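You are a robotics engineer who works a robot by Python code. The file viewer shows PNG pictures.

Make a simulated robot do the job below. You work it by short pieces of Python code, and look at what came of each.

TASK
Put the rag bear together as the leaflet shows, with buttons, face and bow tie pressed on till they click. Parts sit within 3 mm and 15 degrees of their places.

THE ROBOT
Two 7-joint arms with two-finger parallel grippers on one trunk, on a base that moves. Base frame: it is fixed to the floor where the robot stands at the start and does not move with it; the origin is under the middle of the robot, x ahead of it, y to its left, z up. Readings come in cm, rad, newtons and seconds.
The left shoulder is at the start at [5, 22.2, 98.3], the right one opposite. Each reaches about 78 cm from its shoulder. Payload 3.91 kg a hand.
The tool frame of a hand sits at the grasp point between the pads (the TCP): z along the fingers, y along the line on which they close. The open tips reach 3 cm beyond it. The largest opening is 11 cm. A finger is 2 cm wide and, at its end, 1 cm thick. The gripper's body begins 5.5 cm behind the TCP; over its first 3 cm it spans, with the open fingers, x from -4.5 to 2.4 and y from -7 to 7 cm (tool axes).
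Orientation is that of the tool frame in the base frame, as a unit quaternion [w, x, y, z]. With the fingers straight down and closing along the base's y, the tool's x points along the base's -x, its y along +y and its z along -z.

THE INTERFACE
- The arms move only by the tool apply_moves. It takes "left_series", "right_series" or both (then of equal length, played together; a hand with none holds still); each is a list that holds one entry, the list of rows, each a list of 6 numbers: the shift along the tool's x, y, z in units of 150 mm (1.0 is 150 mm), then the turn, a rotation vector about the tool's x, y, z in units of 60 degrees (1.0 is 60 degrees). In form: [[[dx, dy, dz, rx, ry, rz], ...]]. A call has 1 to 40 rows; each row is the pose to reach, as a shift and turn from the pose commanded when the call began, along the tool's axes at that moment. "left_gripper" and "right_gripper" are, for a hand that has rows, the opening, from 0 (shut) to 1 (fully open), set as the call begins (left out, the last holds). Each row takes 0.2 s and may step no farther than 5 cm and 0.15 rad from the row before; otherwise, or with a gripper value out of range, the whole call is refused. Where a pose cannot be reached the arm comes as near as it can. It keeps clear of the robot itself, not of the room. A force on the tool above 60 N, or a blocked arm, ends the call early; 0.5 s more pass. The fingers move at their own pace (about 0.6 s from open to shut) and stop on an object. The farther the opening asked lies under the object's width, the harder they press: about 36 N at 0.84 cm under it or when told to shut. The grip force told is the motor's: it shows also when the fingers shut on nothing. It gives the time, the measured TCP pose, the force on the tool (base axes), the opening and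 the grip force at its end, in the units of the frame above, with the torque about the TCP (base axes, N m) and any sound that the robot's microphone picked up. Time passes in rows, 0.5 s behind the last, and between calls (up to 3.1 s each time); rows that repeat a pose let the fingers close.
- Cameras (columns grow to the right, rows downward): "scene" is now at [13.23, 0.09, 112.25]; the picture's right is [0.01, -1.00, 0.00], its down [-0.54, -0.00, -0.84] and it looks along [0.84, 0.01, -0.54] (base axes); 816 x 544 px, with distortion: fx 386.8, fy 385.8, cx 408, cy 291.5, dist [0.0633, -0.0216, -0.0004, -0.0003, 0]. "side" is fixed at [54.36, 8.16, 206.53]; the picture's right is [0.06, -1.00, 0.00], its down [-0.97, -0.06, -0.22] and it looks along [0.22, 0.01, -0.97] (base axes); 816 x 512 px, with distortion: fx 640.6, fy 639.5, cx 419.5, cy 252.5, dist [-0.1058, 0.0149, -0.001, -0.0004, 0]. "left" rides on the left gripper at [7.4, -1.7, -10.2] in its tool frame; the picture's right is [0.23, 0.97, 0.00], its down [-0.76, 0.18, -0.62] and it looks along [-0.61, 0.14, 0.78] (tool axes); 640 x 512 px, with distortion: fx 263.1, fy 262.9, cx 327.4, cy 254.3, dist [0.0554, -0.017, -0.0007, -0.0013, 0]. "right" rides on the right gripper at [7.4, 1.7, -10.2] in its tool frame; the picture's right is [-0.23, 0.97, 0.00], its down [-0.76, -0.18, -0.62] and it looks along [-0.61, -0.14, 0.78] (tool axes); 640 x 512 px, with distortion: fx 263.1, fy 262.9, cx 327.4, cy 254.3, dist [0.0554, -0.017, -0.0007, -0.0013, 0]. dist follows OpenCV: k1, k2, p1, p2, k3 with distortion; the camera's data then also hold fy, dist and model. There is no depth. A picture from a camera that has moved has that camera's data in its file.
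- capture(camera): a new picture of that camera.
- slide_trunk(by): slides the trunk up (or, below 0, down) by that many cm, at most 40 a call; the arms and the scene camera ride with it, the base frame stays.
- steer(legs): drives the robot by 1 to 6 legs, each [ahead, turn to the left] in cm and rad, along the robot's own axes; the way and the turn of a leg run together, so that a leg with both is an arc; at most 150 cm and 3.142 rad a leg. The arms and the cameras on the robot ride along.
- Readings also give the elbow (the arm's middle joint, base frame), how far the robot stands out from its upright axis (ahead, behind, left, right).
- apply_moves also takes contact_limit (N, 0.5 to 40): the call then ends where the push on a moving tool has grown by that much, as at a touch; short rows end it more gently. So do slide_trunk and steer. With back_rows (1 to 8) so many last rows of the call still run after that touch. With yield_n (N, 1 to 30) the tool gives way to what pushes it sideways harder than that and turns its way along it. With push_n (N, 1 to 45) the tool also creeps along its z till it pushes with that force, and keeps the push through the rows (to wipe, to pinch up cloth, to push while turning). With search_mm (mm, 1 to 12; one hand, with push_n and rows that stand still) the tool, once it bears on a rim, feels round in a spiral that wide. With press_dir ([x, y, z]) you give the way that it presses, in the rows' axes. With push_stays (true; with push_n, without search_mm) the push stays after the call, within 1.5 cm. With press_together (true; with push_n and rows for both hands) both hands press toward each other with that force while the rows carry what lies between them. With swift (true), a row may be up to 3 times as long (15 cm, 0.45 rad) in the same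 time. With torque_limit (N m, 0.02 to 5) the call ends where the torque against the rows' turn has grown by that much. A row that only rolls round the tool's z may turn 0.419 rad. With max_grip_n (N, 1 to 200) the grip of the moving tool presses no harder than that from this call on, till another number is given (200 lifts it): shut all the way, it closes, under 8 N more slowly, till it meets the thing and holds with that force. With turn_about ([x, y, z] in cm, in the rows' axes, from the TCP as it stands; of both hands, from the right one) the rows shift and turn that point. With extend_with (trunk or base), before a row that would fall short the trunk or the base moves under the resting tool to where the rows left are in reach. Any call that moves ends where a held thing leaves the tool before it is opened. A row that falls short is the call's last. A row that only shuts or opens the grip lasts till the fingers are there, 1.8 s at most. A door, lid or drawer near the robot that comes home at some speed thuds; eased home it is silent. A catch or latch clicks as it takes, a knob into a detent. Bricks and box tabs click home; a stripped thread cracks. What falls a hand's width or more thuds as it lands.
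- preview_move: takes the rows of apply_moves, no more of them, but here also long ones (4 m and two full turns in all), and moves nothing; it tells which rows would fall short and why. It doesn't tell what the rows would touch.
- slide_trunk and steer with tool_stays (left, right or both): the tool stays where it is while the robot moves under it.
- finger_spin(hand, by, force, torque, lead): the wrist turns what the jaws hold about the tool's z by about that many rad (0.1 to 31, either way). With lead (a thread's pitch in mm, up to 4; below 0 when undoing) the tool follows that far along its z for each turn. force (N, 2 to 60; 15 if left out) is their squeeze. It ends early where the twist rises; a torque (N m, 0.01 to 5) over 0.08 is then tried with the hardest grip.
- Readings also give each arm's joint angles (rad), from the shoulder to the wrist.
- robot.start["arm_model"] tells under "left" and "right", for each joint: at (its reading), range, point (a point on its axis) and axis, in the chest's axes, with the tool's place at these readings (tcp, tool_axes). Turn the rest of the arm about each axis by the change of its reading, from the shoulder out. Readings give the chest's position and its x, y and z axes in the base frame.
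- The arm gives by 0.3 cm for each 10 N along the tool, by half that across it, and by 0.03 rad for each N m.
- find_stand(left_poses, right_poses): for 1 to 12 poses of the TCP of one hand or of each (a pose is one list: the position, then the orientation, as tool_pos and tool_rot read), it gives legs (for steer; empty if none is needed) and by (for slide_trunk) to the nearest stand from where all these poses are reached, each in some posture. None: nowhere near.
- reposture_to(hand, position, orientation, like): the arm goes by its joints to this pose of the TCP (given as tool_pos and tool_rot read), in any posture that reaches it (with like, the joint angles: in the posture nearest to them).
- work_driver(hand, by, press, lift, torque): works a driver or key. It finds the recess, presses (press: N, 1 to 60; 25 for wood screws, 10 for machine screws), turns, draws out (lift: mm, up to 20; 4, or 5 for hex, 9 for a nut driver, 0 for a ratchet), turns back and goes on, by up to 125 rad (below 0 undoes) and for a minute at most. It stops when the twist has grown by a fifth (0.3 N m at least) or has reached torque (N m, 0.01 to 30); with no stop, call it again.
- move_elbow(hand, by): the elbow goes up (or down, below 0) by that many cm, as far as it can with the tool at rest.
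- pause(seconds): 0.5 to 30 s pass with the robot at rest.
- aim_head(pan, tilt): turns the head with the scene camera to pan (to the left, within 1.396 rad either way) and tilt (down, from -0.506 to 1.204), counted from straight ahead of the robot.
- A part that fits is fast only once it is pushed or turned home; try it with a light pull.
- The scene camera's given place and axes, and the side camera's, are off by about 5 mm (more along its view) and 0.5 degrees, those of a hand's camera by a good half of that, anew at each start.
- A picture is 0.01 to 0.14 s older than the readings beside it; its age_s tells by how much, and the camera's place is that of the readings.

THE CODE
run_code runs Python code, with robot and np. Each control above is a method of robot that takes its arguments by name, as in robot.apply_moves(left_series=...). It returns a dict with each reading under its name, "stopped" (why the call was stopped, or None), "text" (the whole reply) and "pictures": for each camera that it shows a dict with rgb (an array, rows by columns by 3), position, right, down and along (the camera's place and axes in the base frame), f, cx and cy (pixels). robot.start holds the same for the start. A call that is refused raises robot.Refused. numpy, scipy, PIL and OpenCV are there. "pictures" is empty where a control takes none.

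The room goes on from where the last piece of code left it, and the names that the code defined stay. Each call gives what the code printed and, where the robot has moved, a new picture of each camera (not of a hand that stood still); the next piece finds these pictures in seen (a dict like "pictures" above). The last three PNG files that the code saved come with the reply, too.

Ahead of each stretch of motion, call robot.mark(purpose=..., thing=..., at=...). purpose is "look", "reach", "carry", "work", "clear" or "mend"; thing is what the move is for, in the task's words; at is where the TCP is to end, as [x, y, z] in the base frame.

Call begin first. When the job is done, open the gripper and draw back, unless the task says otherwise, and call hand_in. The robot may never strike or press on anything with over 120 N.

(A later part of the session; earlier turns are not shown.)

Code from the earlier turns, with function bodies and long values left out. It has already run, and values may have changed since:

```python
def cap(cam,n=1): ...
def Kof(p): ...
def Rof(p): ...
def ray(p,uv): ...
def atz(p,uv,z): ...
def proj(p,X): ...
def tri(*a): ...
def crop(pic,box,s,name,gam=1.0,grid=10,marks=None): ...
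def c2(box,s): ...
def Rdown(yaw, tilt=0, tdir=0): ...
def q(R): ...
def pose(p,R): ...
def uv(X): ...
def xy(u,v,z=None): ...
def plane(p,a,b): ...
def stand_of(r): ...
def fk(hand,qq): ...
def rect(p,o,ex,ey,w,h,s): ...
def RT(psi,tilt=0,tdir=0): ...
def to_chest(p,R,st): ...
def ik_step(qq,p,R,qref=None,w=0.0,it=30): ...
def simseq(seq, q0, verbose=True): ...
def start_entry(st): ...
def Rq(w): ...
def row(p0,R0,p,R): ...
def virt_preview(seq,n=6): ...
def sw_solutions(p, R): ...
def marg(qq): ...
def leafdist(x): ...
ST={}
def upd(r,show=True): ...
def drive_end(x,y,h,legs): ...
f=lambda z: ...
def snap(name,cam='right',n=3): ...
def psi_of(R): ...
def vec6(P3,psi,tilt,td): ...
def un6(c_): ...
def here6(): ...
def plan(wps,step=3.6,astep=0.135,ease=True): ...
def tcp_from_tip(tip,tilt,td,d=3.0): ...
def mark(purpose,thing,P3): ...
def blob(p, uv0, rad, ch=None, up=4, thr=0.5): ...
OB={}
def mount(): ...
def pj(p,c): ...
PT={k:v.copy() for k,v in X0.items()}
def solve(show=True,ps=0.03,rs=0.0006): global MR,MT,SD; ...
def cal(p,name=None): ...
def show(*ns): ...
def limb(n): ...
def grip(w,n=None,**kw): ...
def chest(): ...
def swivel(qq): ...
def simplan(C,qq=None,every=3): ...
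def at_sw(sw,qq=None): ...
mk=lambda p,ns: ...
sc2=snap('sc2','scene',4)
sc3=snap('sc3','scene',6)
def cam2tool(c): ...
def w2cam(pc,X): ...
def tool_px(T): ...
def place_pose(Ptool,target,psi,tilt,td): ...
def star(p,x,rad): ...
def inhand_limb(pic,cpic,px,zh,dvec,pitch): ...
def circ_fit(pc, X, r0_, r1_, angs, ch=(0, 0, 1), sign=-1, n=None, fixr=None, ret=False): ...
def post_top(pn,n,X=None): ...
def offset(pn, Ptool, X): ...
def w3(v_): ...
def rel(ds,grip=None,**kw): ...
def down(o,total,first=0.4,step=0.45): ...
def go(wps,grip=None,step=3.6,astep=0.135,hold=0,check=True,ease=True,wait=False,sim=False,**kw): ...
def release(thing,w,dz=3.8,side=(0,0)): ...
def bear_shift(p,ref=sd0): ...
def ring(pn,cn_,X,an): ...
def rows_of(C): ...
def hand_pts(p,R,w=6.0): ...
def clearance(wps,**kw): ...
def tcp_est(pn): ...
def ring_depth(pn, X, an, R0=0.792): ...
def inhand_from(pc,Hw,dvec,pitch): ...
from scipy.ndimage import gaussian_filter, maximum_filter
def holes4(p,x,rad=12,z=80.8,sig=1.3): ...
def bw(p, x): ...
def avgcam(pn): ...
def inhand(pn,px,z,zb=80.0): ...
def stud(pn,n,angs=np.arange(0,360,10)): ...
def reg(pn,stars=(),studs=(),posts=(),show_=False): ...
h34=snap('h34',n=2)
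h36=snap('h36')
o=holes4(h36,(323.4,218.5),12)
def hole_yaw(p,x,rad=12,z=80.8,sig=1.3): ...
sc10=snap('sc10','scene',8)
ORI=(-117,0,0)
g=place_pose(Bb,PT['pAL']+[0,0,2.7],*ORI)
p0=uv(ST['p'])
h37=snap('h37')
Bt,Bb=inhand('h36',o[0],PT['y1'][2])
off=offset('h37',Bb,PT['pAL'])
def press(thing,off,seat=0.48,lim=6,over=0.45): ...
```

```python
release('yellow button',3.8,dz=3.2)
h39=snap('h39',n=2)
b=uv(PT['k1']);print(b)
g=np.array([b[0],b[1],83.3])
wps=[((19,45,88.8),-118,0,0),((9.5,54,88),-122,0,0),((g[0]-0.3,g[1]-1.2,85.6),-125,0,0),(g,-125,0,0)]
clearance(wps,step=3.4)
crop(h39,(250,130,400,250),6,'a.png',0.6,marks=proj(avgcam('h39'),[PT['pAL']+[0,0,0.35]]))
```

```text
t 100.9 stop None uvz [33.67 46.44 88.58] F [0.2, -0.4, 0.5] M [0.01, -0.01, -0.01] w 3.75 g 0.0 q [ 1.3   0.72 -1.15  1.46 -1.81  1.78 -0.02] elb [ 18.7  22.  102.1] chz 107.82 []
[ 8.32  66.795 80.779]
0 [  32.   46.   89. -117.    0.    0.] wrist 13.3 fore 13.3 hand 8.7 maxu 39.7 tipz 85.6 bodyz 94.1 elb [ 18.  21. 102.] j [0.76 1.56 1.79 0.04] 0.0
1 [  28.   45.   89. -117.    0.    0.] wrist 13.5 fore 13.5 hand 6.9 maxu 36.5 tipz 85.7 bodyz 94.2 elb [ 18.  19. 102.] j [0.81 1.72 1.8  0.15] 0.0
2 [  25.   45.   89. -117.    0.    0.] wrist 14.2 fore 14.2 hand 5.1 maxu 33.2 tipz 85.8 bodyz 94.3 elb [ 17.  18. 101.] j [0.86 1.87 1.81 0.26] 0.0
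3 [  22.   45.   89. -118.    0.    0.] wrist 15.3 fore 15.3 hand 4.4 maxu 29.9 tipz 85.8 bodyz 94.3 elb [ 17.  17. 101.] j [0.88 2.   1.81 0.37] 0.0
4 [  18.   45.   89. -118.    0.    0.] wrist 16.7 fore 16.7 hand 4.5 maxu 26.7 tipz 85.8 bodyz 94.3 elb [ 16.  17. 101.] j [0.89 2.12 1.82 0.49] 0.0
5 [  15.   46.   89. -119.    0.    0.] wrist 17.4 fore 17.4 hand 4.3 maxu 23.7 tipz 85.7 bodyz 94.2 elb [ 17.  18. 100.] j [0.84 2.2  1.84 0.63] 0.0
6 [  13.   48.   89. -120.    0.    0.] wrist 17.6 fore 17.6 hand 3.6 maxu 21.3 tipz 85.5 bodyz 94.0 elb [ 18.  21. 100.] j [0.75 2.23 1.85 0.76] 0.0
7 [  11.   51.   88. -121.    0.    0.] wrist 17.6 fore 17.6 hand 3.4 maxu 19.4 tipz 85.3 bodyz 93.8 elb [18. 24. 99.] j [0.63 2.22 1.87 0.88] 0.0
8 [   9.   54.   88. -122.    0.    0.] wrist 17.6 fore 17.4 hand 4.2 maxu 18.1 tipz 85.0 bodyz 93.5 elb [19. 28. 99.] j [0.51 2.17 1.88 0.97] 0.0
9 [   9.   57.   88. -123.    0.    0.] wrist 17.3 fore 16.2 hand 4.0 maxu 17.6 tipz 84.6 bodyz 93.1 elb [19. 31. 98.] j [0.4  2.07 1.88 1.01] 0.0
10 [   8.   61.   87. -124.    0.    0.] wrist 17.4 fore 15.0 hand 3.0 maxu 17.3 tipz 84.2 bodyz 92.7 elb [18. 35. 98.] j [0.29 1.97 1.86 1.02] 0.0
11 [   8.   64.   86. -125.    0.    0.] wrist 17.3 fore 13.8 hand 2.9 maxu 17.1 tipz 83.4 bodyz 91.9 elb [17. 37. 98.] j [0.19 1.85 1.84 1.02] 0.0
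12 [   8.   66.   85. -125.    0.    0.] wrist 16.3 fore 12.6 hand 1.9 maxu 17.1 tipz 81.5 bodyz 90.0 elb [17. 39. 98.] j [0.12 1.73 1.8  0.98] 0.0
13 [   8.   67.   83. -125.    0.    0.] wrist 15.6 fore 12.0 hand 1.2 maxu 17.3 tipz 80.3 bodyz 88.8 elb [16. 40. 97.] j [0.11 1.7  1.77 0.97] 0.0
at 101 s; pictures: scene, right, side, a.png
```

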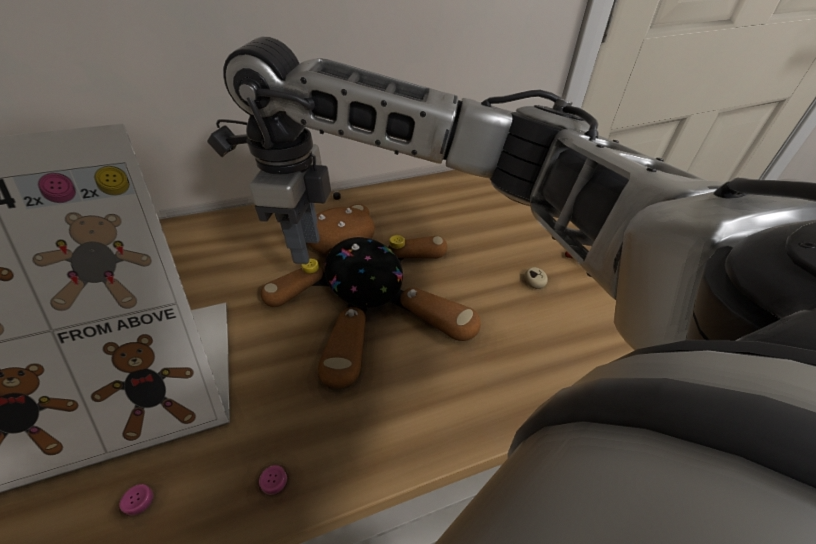

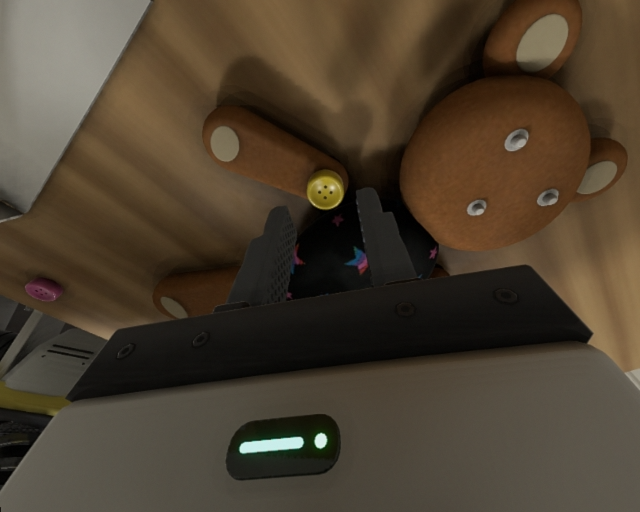

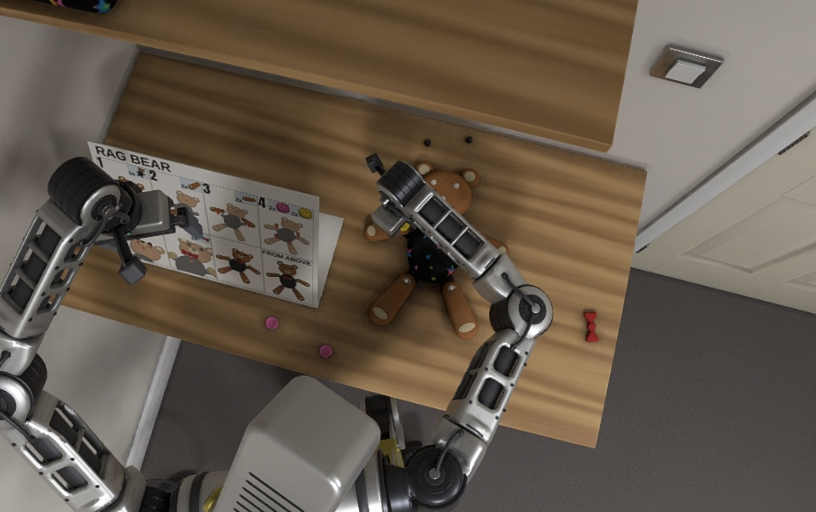

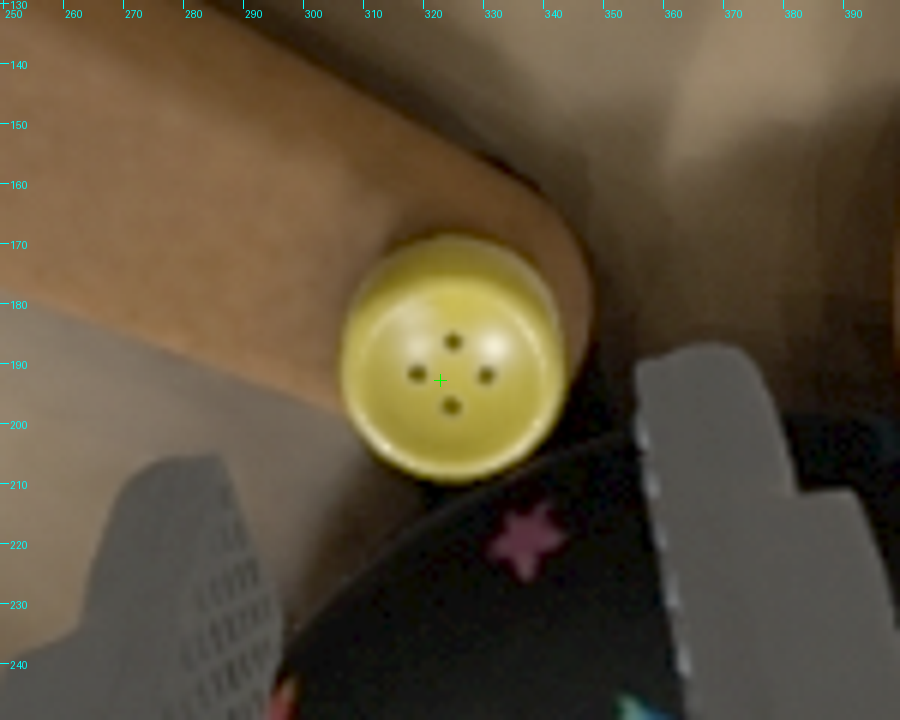

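```python
wps=[((21,43.5,89),-90,0,0),((10,53,88),-50,0,0),((g[0]-0.1,g[1]-1.0,85.6),-36,0,0),(g,-35,0,0)]
clearance(wps,step=3.4);print(robot.preview_move(right_series=[rows_of(plan(wps,step=3.4))])['text'])
```

```text
0 [  32.   46.   89. -114.    0.    0.] wrist 13.7 fore 13.7 hand 8.8 maxu 39.4 tipz 85.7 bodyz 94.2 elb [ 18.  21. 102.] j [ 0.77  1.56  1.78 -0.02] 0.0
1 [  29.   45.   89. -108.    0.    0.] wrist 14.4 fore 14.4 hand 6.1 maxu 35.3 tipz 85.8 bodyz 94.3 elb [ 17.  19. 102.] j [ 0.84  1.73  1.79 -0.03] 0.0
2 [  25.   44.   89. -101.    0.    0.] wrist 15.4 fore 15.4 hand 4.7 maxu 31.5 tipz 85.9 bodyz 94.4 elb [ 17.  17. 102.] j [ 0.9   1.88  1.79 -0.06] 0.0
3 [ 22.  44.  89. -93.   0.   0.] wrist 16.6 fore 16.6 hand 5.0 maxu 28.1 tipz 86.0 bodyz 94.5 elb [ 16.  16. 102.] j [ 0.94  2.01  1.79 -0.09] 0.0
4 [ 19.  44.  89. -86.   0.   0.] wrist 17.5 fore 17.5 hand 4.6 maxu 25.5 tipz 86.0 bodyz 94.5 elb [ 16.  16. 102.] j [ 0.95  2.11  1.8  -0.13] 0.0
5 [ 17.  45.  89. -78.   0.   0.] wrist 17.8 fore 17.8 hand 5.4 maxu 23.3 tipz 85.9 bodyz 94.4 elb [ 16.  17. 101.] j [ 0.92  2.18  1.8  -0.17] 0.0
6 [ 15.  46.  89. -70.   0.   0.] wrist 17.9 fore 17.9 hand 7.7 maxu 21.1 tipz 85.7 bodyz 94.2 elb [ 17.  18. 101.] j [ 0.85  2.22  1.81 -0.2 ] 0.0
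7 [ 13.  48.  89. -63.   0.   0.] wrist 17.8 fore 17.8 hand 7.0 maxu 19.1 tipz 85.5 bodyz 94.0 elb [ 18.  21. 101.] j [ 0.76  2.24  1.83 -0.23] 0.0
8 [ 11.  51.  88. -55.   0.   0.] wrist 17.7 fore 17.7 hand 5.4 maxu 17.2 tipz 85.3 bodyz 93.8 elb [ 19.  24. 100.] j [ 0.65  2.22  1.84 -0.27] 0.0
9 [ 10.  54.  88. -48.   0.   0.] wrist 17.3 fore 17.2 hand 3.8 maxu 15.8 tipz 84.9 bodyz 93.4 elb [ 19.  28. 100.] j [ 0.53  2.16  1.84 -0.32] 0.0
10 [  9.  57.  88. -44.   0.   0.] wrist 17.1 fore 16.1 hand 2.9 maxu 15.0 tipz 84.5 bodyz 93.0 elb [ 19.  31. 100.] j [ 0.42  2.07  1.83 -0.37] 0.0
11 [  9.  61.  87. -41.   0.   0.] wrist 17.2 fore 15.0 hand 3.2 maxu 14.4 tipz 84.1 bodyz 92.6 elb [ 19.  34. 100.] j [ 0.31  1.96  1.82 -0.43] 0.0
12 [  8.  64.  86. -38.   0.   0.] wrist 17.1 fore 13.8 hand 3.2 maxu 13.9 tipz 83.4 bodyz 91.9 elb [ 18.  37. 100.] j [ 0.21  1.84  1.79 -0.49] 0.0
13 [  8.  66.  85. -35.   0.   0.] wrist 16.3 fore 12.6 hand 2.5 maxu 13.7 tipz 81.6 bodyz 90.1 elb [17. 39. 99.] j [ 0.13  1.73  1.75 -0.57] 0.0
14 [  8.  67.  83. -35.   0.   0.] wrist 15.6 fore 12.1 hand 1.9 maxu 13.8 tipz 80.3 bodyz 88.8 elb [17. 39. 98.] j [ 0.12  1.7   1.72 -0.59] 0.0
every row is in reach
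at 101 s; pictures: scene, side
```

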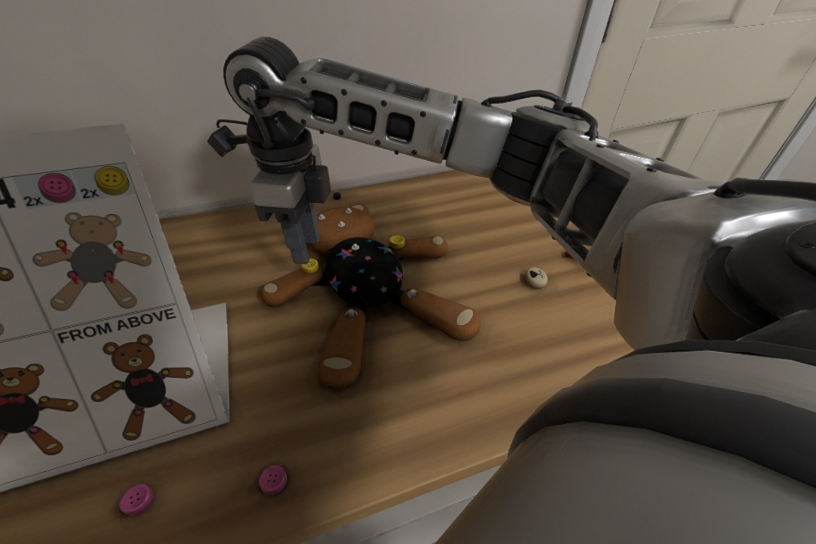

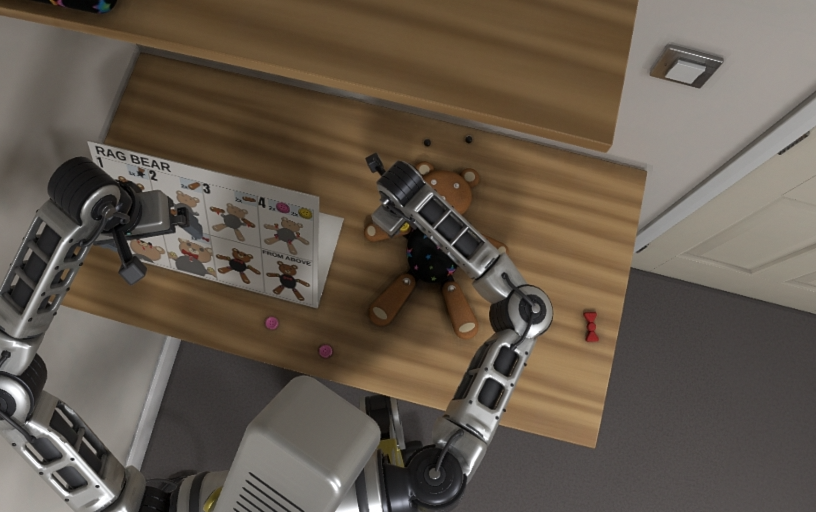

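```python
mark('reach','pink button',g)
r=go(wps,step=3.2,grip=4.0)
if r:
  h40=snap('h40');o=holes4(h40,mk(h40,['k1'])[0],12);print(o,mk(h40,['k1']),uv(tcp_est('h40')),hole_yaw(h40,o[0]),inhand('h40',o[0],PT['y1'][2]))
  crop(h40,(250,150,400,270),6,'b.png',0.7,marks=[o[0]])
```

```text
t 104.5 stop None uvz [ 8.35 66.91 83.09] F [0.2, 0.1, 0.8] M [0.0, -0.01, -0.02] w 3.96 g 0.2 q [ 1.31  0.13 -1.49  1.7  -1.82  1.65 -0.57] elb [ 17.2  39.6 100.5] chz 108.03 []
((np.float64(322.40875446441856), np.float64(219.3209850558106)), array([0.355, 0.364, 0.358, 0.36 ])) [[321.499 220.768]] [ 8.402 66.903 83.027] 10.830473499008058 (array([ 0.066, -0.063,  2.277]), array([ 0.067, -0.06 ,  3.059]))
at 105 s; pictures: scene, right, side, b.png
```

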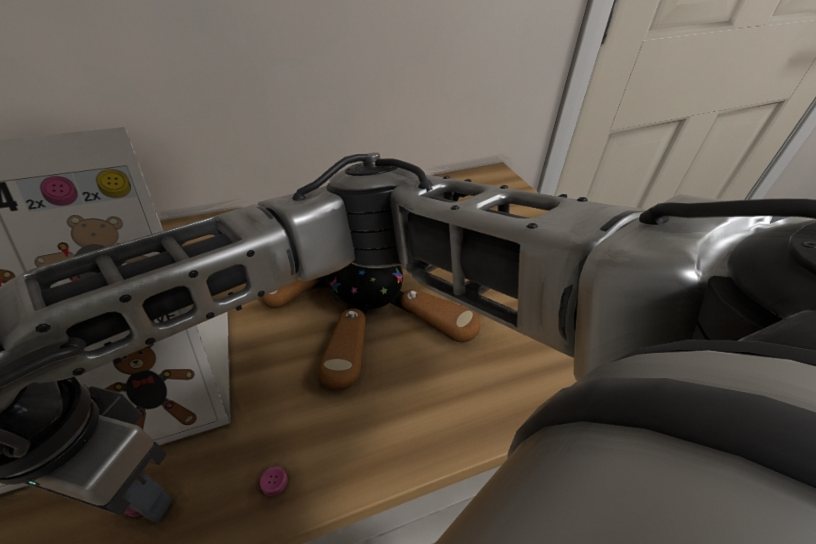

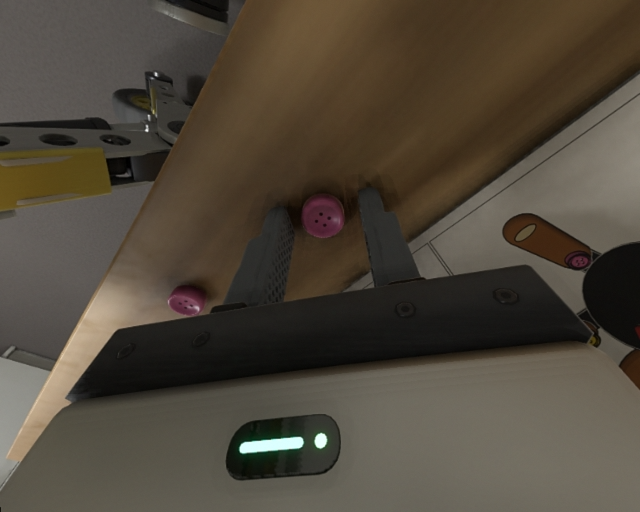

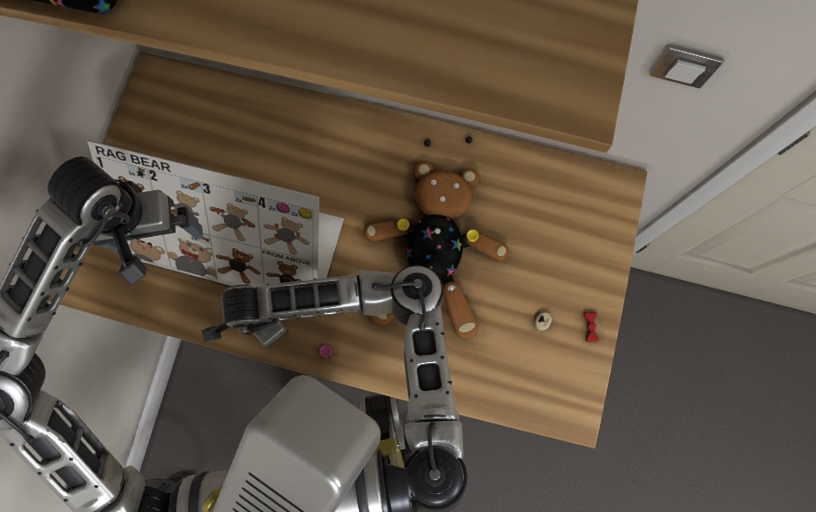

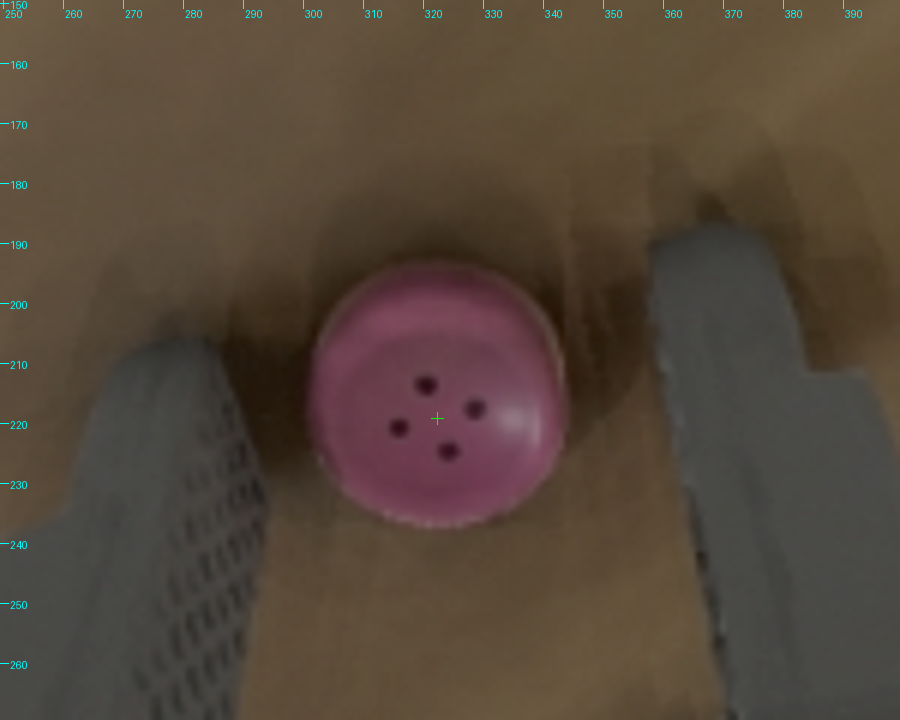

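```python
r=grip(0,40)
h41=snap('h41');o=holes4(h41,(324,219.5),12);print(o)
Bt,Bb=inhand('h41',o[0],PT['y1'][2]);print(Bt,Bb,psi_of(ST['R']))
ORI=(-40,0,0)
g=place_pose(Bb,PT['pLL']+[0,0,2.9],*ORI);print(g);p0=uv(ST['p'])
if r['right_finger_force']>20 and 2.1<r['right_grip_width']<2.4:
  mark('carry','pink button',g-[0,0,3.35])
  r=go([((p0[0],p0[1]-2,86.5),-35,0,0),((11.5,52,88.8),-38,0,0),(g,)+ORI],step=3.2)
  h42=snap('h42');print(holes4(h42,o[0],11)[0])
  crop(h42,(130,60,520,320),3.2,'a.png',0.6,grid=20,marks=np.r_[tool_px([Bt,Bb]),mk(h42,['pAL','pLL','pk1','pk2','g1','g2','bl1','pLR'])])
  crop(h42,(285,150,365,245),10,'b.png',0.6,marks=np.r_[tool_px([Bt,Bb]),mk(h42,['pLL'])])
  crop(h41,(490,190,640,350),6,'c.png',0.6)
```

```text
t 105.1 stop None uvz [ 8.31 66.87 83.09] F [-0.5, -0.4, -0.1] M [-0.01, -0.01, 0.01] w 2.27 g 36.0 q [ 1.31  0.13 -1.49  1.7  -1.83  1.65 -0.56] elb [ 17.6  39.3 100.5] chz 108.03 []
((np.float64(324.2398790317173), np.float64(219.45285866626065)), array([0.372, 0.363, 0.371, 0.364]))
[0.021 0.029 2.302] [0.019 0.026 3.084] (np.float64(-35.15072602025356), np.float64(0.34371504768897115), np.float64(77.79963698987322))
[22.744 43.014 88.664]
t 107.9 stop None uvz [22.8  43.04 88.82] F [0.0, -0.3, -0.3] M [0.02, 0.01, 0.0] w 2.27 g 35.9 q [ 1.39  0.99 -1.35  2.   -1.63  1.68 -1.04] elb [ 16.4  15.4 105.3] chz 107.82 []
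(np.float64(324.19039032714136), np.float64(219.54446991960424))
at 108 s; pictures: scene, right, side, a.png, b.png, c.png
```

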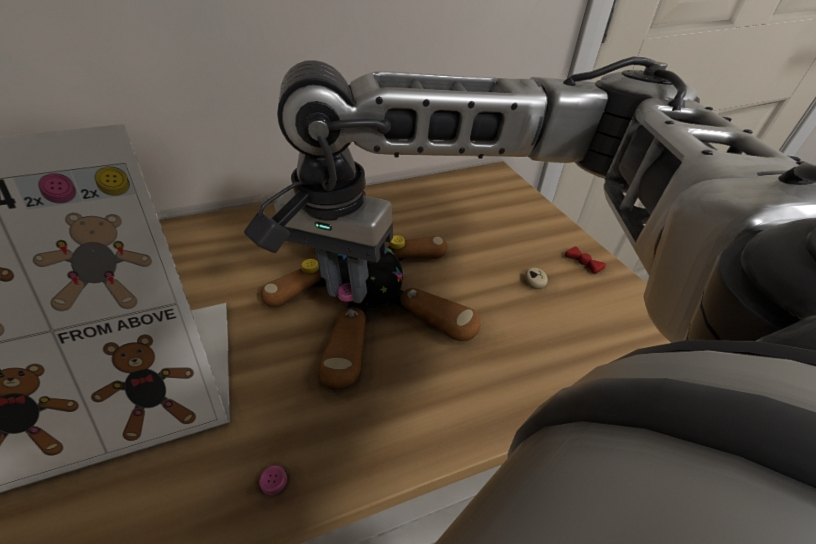

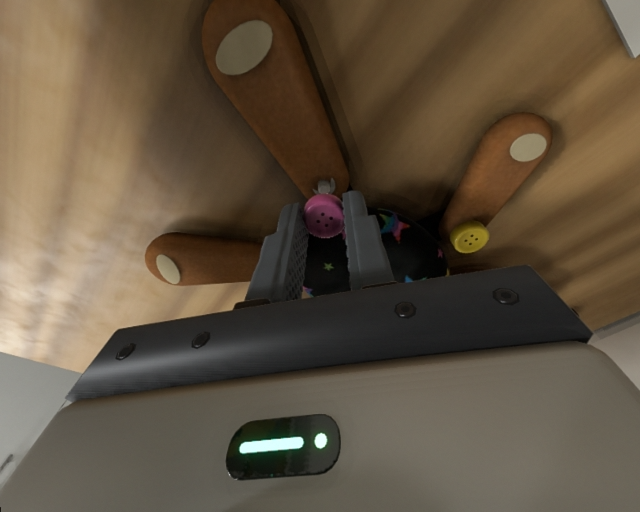

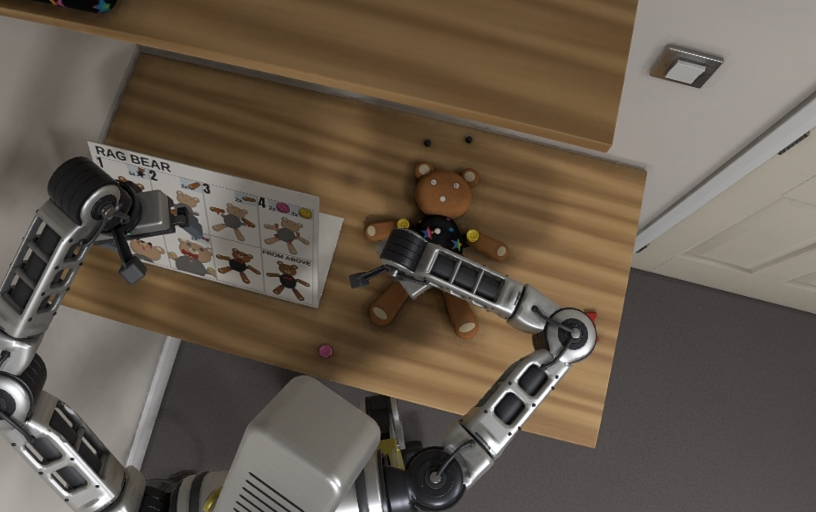

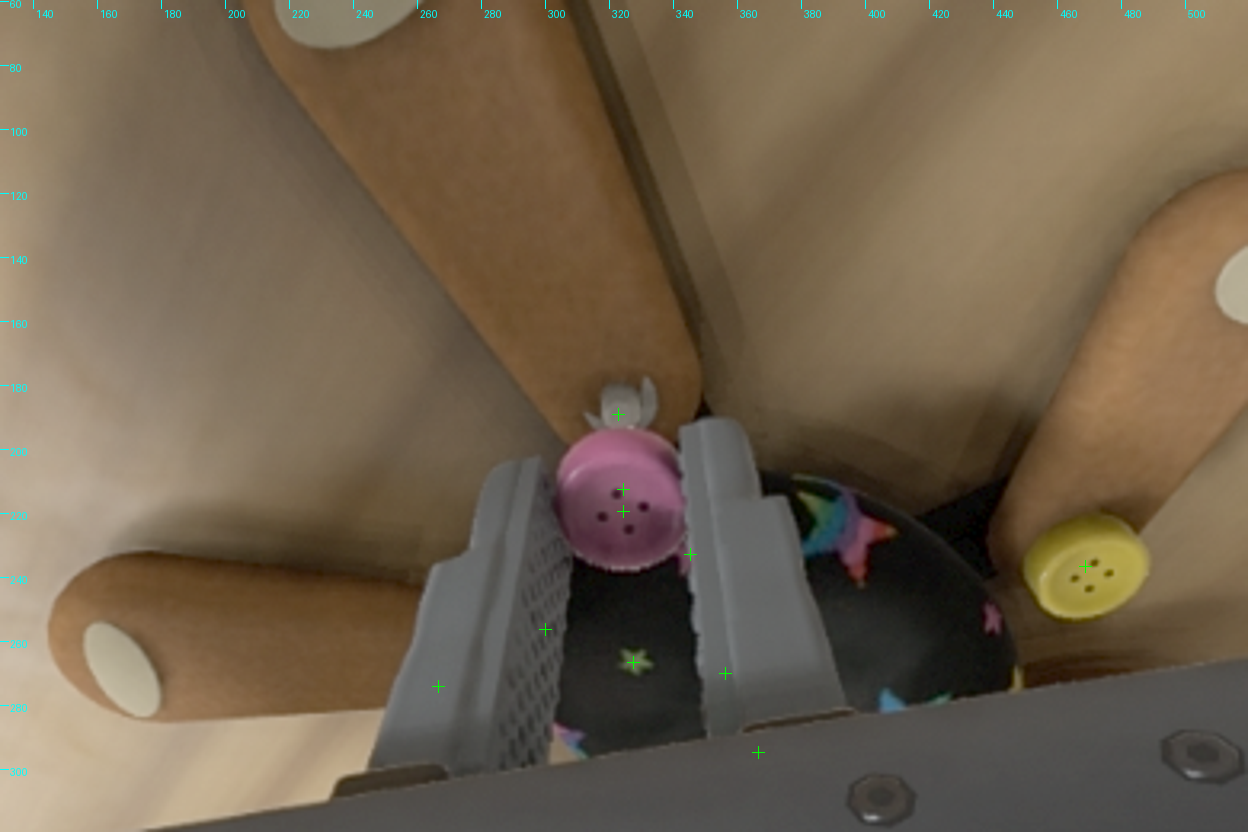

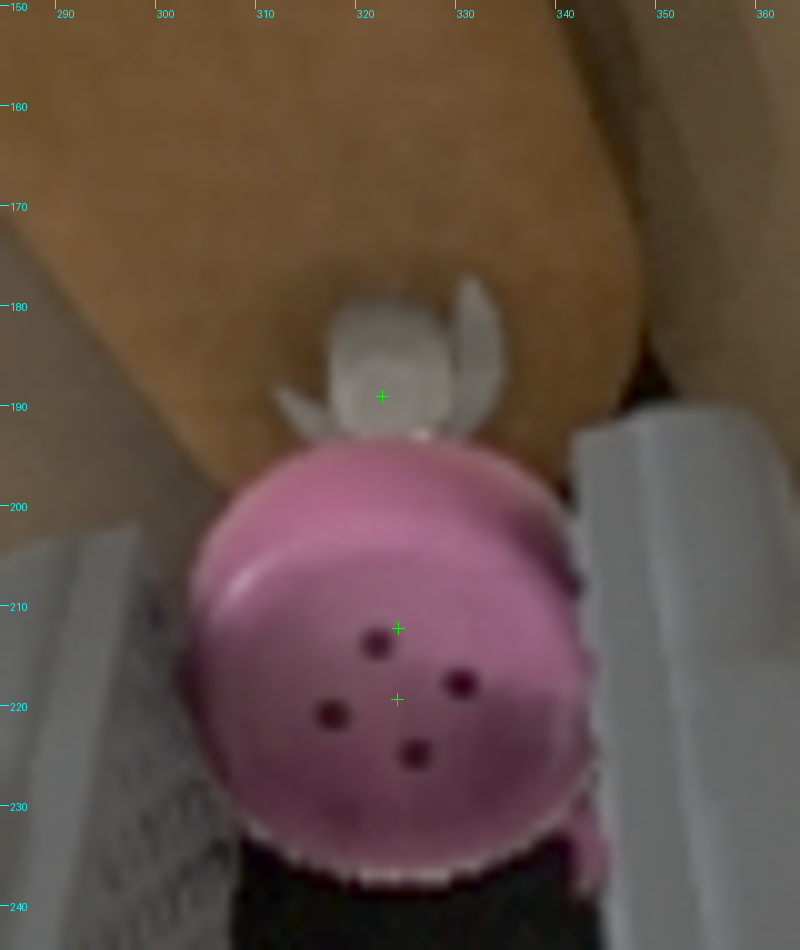

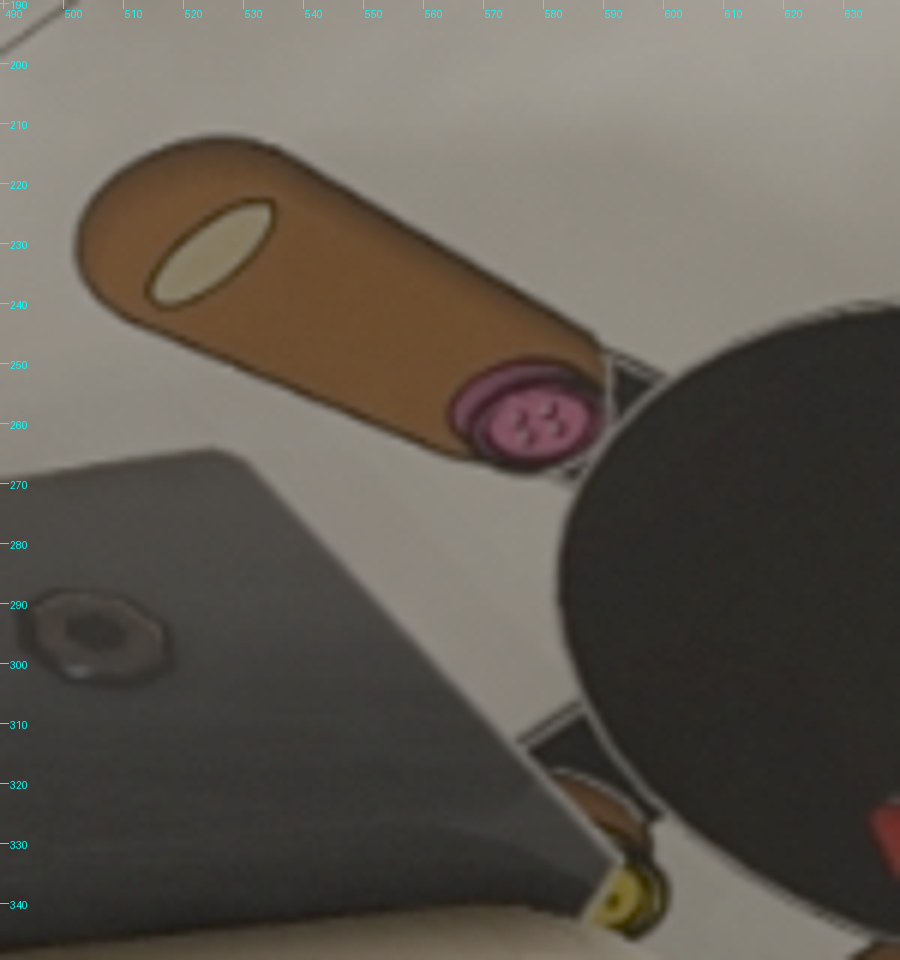

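```python
OB[('h42','pLL')]=((323.5,189.2),.4)
OB[('h39','bAL')]=(holes4(h39,(324.8,191.8),10,83)[0],.4);OB[('h42','bAL')]=(holes4(h42,(470.5,239),9,83,1.1)[0],.4)
reg('h39',(),('sEL','sNose','sER'))
reg('h42',('g2',));show('bAL','pAL','pLL')
Bt,Bb=inhand('h41',o[0],PT['y1'][2])
off=offset('h42',Bb,PT['pLL']);print(off)
if np.linalg.norm(off[:2])<0.3:
  r=press('pink button',off)
  h43=snap('h43');print(holes4(h43,(324.1,219.1),11)[0])
```

```text
{'bAL': [0.1, 0.1], 'sEL': [0.0, 0.0], 'sNose': [-0.1, -0.0], 'sER': [-0.1, -0.0]} [-0.07  0.02  0.12]
{'pLL': [-0.1, 0.0], 'bAL': [0.0, -0.1], 'g2': [-0.1, 0.1]} [-0.03  0.01 -0.03]
bAL [33.67 46.53 82.97] [0.05 0.06 0.12]
pAL [33.65 46.55 82.67] [0.05 0.05 0.11]
pLL [22.75 43.05 82.68] [0.04 0.04 0.1 ]
[-0.08  -0.043 -3.022]
t 111.3 stop stopped in row 13 (right hand): the force on the tool changed by as much as was asked; the commanded pose now lies on the row's line, as far along as the tool got uvz [22.75 43.09 85.48] F [-0.2, 0.1, 0.7] M [0.05, -0.03, -0.02] w 2.27 g 36.3 q [ 1.32  0.99 -1.38  2.   -1.71  1.61 -1.04] elb [ 16.   14.9 103.3] chz 107.81 ['heard: snap']
went 3.34 of 3.5
(np.float64(324.2076659449071), np.float64(219.46333230346124))
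at 111 s; pictures: scene, right, side
```

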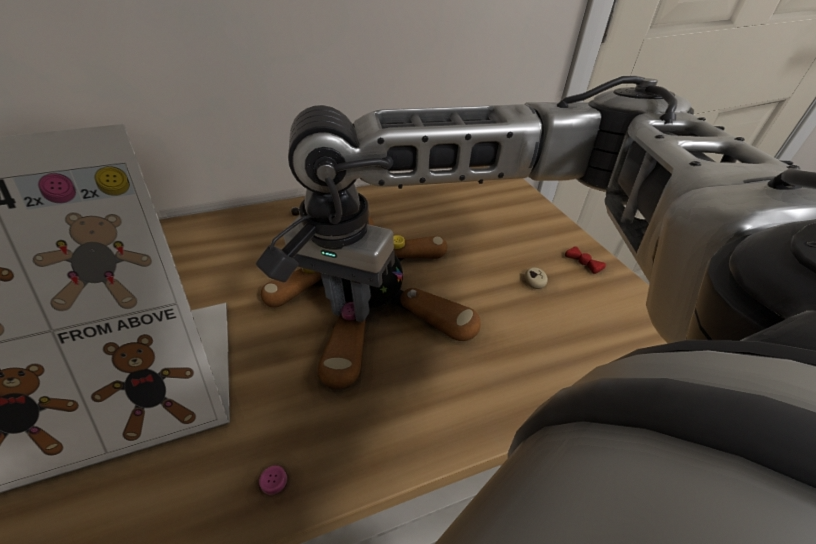

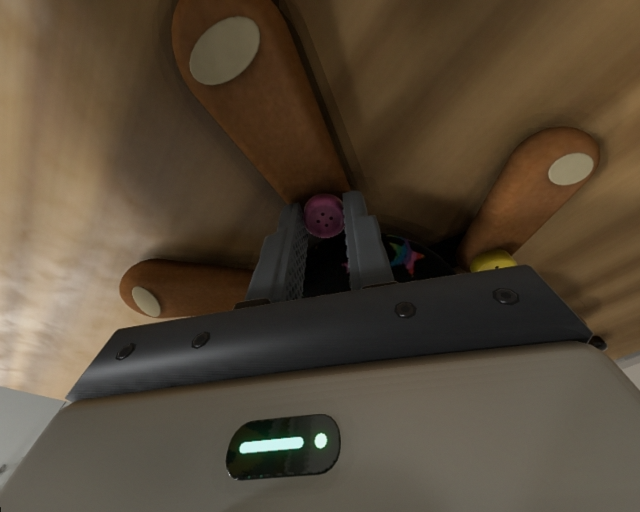

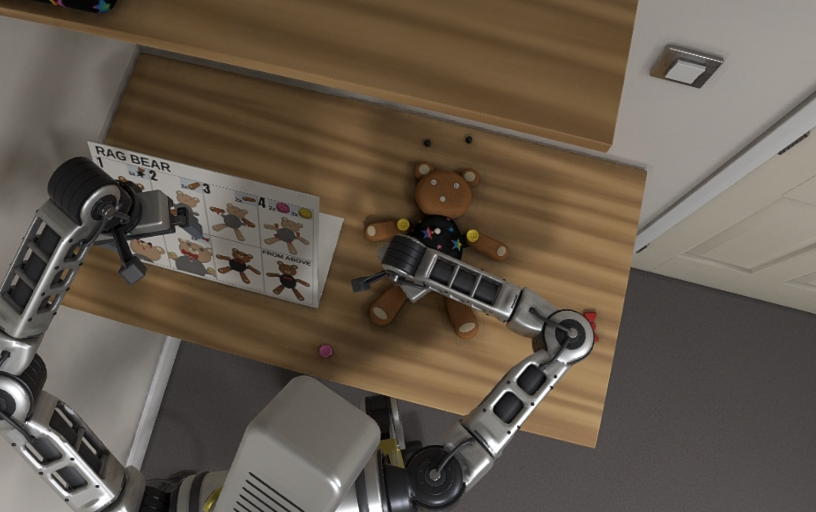

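```python
release('pink button',3.7,dz=3.0)
h44=snap('h44',n=2)
b=uv(PT['k2']);print(b)
g=np.array([b[0],b[1],83.33])
wps=[((13,49.5,88.3),-60,0,0),((g[0]+0.7,g[1]-0.5,85.6),-76,0,0),(g,-77,0,0)]
mark('reach','pink button',g)
r=go(wps,step=3.2)
if r:
  h45=snap('h45');o=holes4(h45,mk(h45,['k2'])[0],12);print(o,mk(h45,['k2']),uv(tcp_est('h45')),hole_yaw(h45,o[0]),inhand('h45',o[0],PT['y1'][2]))
  crop(h44,(250,130,400,250),5,'a.png',0.6,marks=proj(avgcam('h44'),[PT['pLL']+[0,0,0.32]]))
  crop(h45,(250,150,400,270),5,'b.png',0.7,marks=[o[0]])
```

```text
t 112.8 stop None uvz [22.76 42.97 88.34] F [0.2, 0.1, 0.0] M [-0.01, -0.04, 0.01] w 3.7 g 0.1 q [ 1.37  0.99 -1.34  2.   -1.65  1.67 -1.04] elb [ 15.8  15.  104.8] chz 107.82 []
[ 5.715 54.944 80.778]
t 115.1 stop None uvz [ 5.64 54.91 83.23] F [0.1, 0.0, -0.2] M [0.03, 0.02, 0.02] w 3.7 g 0.0 q [ 1.27  0.47 -1.5   2.2  -1.83  1.68  0.34] elb [19.3 29.7 99.6] chz 107.68 []
((np.float64(324.1728480893297), np.float64(219.29416361074)), array([0.362, 0.364, 0.365, 0.363])) [[323.053 220.526]] [ 5.752 55.035 83.143] -20.885137366697542 (array([-0.026,  0.014,  2.407]), array([-0.02 ,  0.013,  3.187]))
at 115 s; pictures: scene, right, side, a.png, b.png
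```

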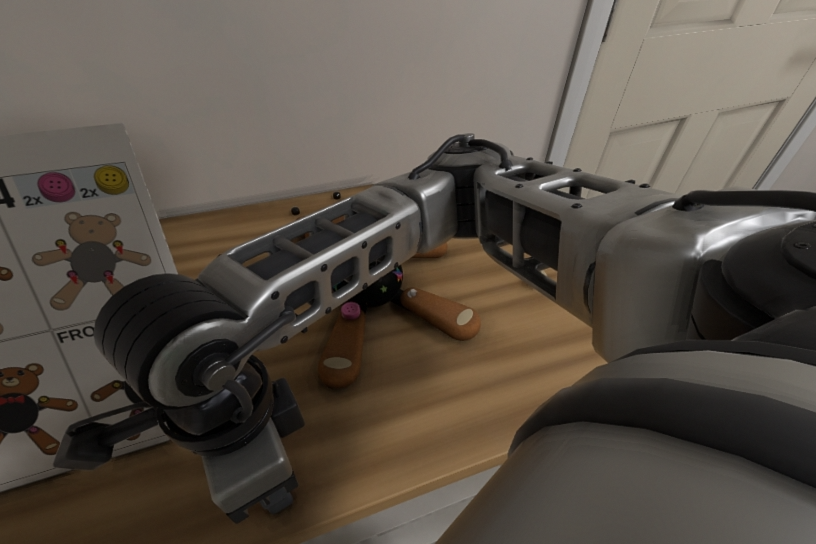

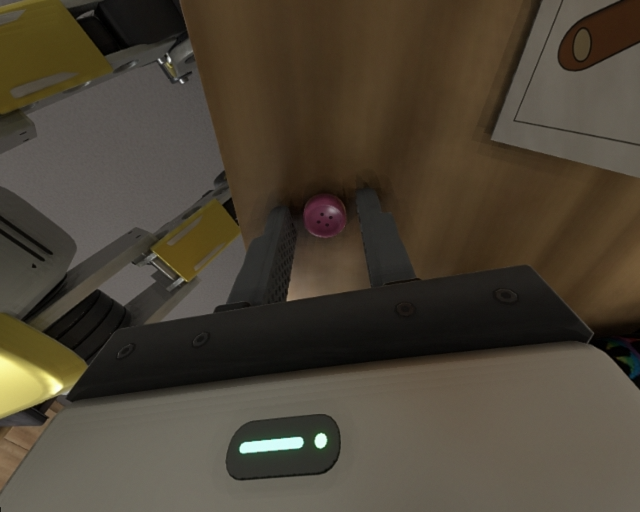

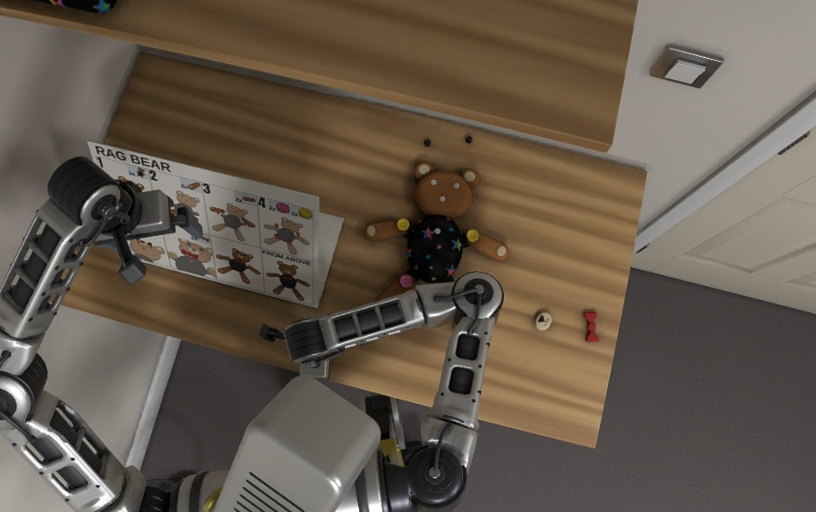

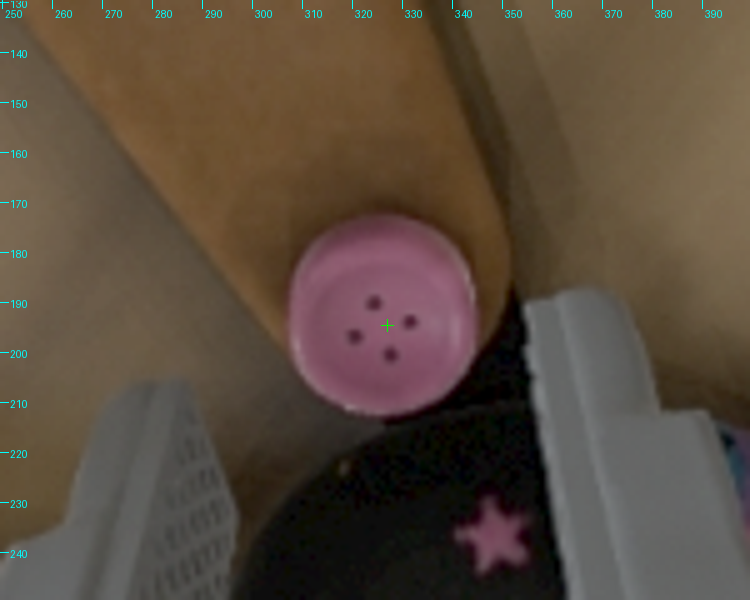

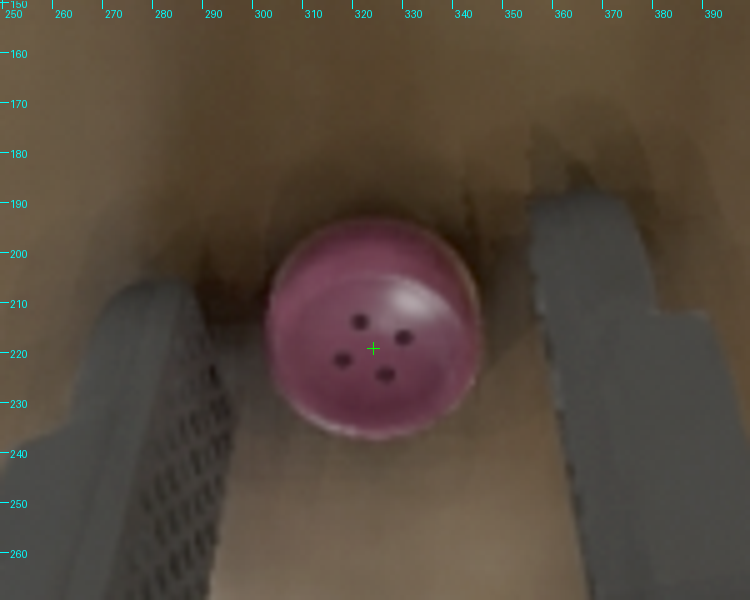

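```python
r=grip(0,40)
h46=snap('h46');o=holes4(h46,(324,219.5),12);print(o)
Bt,Bb=inhand('h46',o[0],PT['y1'][2]);print(Bt,Bb,psi_of(ST['R']))
ORI=(-141,0,0)
g=place_pose(Bb,PT['pLR']+[0,0,2.7],*ORI);print(g);p0=uv(ST['p'])
wps=[((p0[0]+1.2,p0[1]-2.5,86.8),-79,0,0),((16,41,88.9),-112,0,0),(g,)+ORI]
clearance(wps,step=3.2)
```

```text
t 115.6 stop None uvz [ 5.62 54.92 83.22] F [-0.6, 0.7, 0.6] M [0.03, 0.01, 0.04] w 2.26 g 35.4 q [ 1.27  0.47 -1.5   2.2  -1.83  1.68  0.33] elb [19.3 29.7 99.6] chz 107.67 []
((np.float64(324.30192223897853), np.float64(219.42242767209981)), array([0.369, 0.364, 0.371, 0.368]))
[-0.034  0.019  2.404] [-0.029  0.019  3.185] (np.float64(-76.98115673804598), np.float64(0.36235281385683227), np.float64(-51.550527191945))
[23.574 34.108 88.549]
0 [  6.  54.  85. -77.   0.  -0.] wrist 19.0 fore 18.5 hand 5.0 maxu 12.2 tipz 81.9 bodyz 90.4 elb [ 19.  29. 101.] j [0.51 2.24 1.7  0.33] 0.0
1 [  7.  52.  87. -79.   0.   0.] wrist 19.7 fore 19.6 hand 6.6 maxu 13.2 tipz 84.0 bodyz 92.5 elb [ 19.  26. 102.] j [0.59 2.29 1.72 0.33] 0.0
2 [  9.  49.  88. -85.   0.   0.] wrist 19.8 fore 19.8 hand 8.5 maxu 14.8 tipz 84.8 bodyz 93.3 elb [ 19.  23. 103.] j [0.71 2.32 1.72 0.34] 0.0
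3 [ 11.  47.  88. -92.   0.   0.] wrist 19.9 fore 19.9 hand 7.5 maxu 16.6 tipz 85.3 bodyz 93.8 elb [ 18.  19. 103.] j [0.83 2.33 1.72 0.35] 0.0
4 [ 13.  45.  89. -99.   0.   0.] wrist 20.3 fore 20.3 hand 6.5 maxu 18.8 tipz 85.7 bodyz 94.2 elb [ 17.  16. 104.] j [0.94 2.33 1.71 0.37] 0.0
5 [  15.   42.   89. -107.    0.    0.] wrist 20.8 fore 20.8 hand 7.8 maxu 21.3 tipz 85.9 bodyz 94.4 elb [ 15.  14. 104.] j [1.04 2.3  1.7  0.38] 0.0
6 [  17.   40.   89. -115.    0.    0.] wrist 21.6 fore 21.6 hand 9.3 maxu 24.5 tipz 85.9 bodyz 94.4 elb [ 14.  12. 105.] j [1.13 2.27 1.69 0.4 ] 0.0
7 [  19.   38.   89. -123.    0.    0.] wrist 22.6 fore 22.6 hand 11.7 maxu 27.5 tipz 85.9 bodyz 94.4 elb [ 13.  10. 105.] j [1.19 2.22 1.67 0.42] 0.0
8 [  21.   36.   89. -130.    0.    0.] wrist 23.7 fore 23.7 hand 14.3 maxu 30.3 tipz 85.8 bodyz 94.3 elb [ 12.   9. 105.] j [1.24 2.16 1.66 0.45] 0.0
9 [  23.   35.   89. -138.    0.    0.] wrist 24.8 fore 24.8 hand 17.2 maxu 33.0 tipz 85.6 bodyz 94.1 elb [ 11.   8. 105.] j [1.27 2.09 1.65 0.48] 0.0
10 [  24.   34.   89. -141.    0.    0.] wrist 25.2 fore 25.2 hand 18.5 maxu 34.0 tipz 85.5 bodyz 94.0 elb [ 11.   8. 105.] j [1.28 2.06 1.65 0.5 ] 0.0
at 116 s; pictures: scene, right, side
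```

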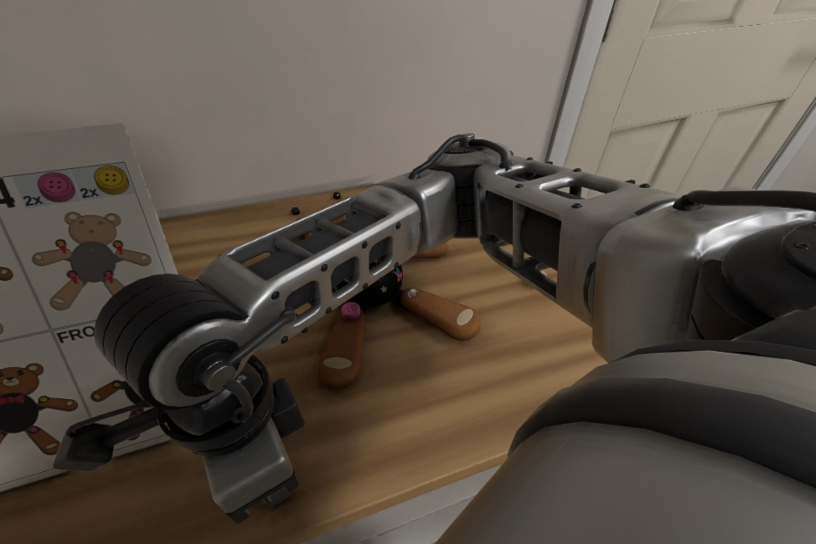

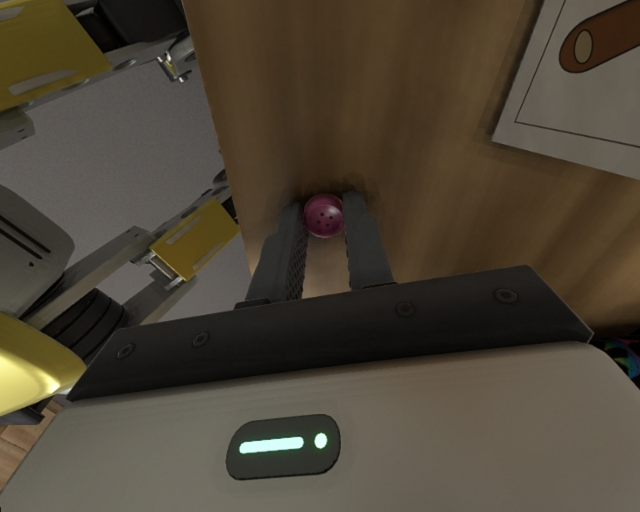

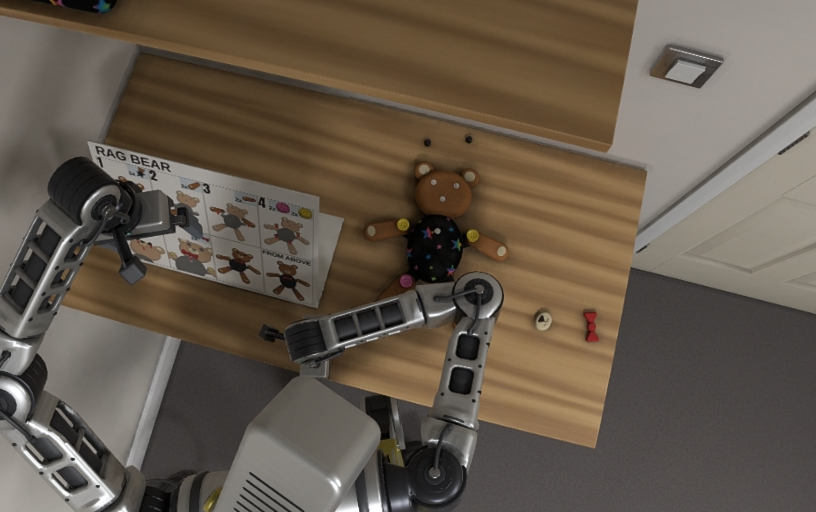

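```python
mark('carry','pink button',g-[0,0,3.15])
r=go(wps,step=3.2)
h47=snap('h47');print(holes4(h47,o[0],11)[0])
crop(h47,(130,0,520,260),3.2,'a.png',0.6,grid=20,marks=np.r_[tool_px([Bt,Bb]),mk(h47,['pAR','pLL','pk1','pk2','g1','g2','bl1','pLR'])])
crop(h47,(285,150,365,245),9,'b.png',0.6,marks=np.r_[tool_px([Bt,Bb]),mk(h47,['pLR'])])
```

```text
t 118.2 stop None uvz [23.43 33.89 88.62] F [0.1, -0.3, -1.3] M [-0.03, 0.0, -0.01] w 2.26 g 35.4 q [ 1.27  1.27 -1.23  2.06 -1.62  1.66  0.5 ] elb [ 11.1   8.4 105.1] chz 107.67 []
(np.float64(324.2852920965306), np.float64(219.42137885848695))
at 118 s; pictures: scene, right, side, a.png, b.png
```

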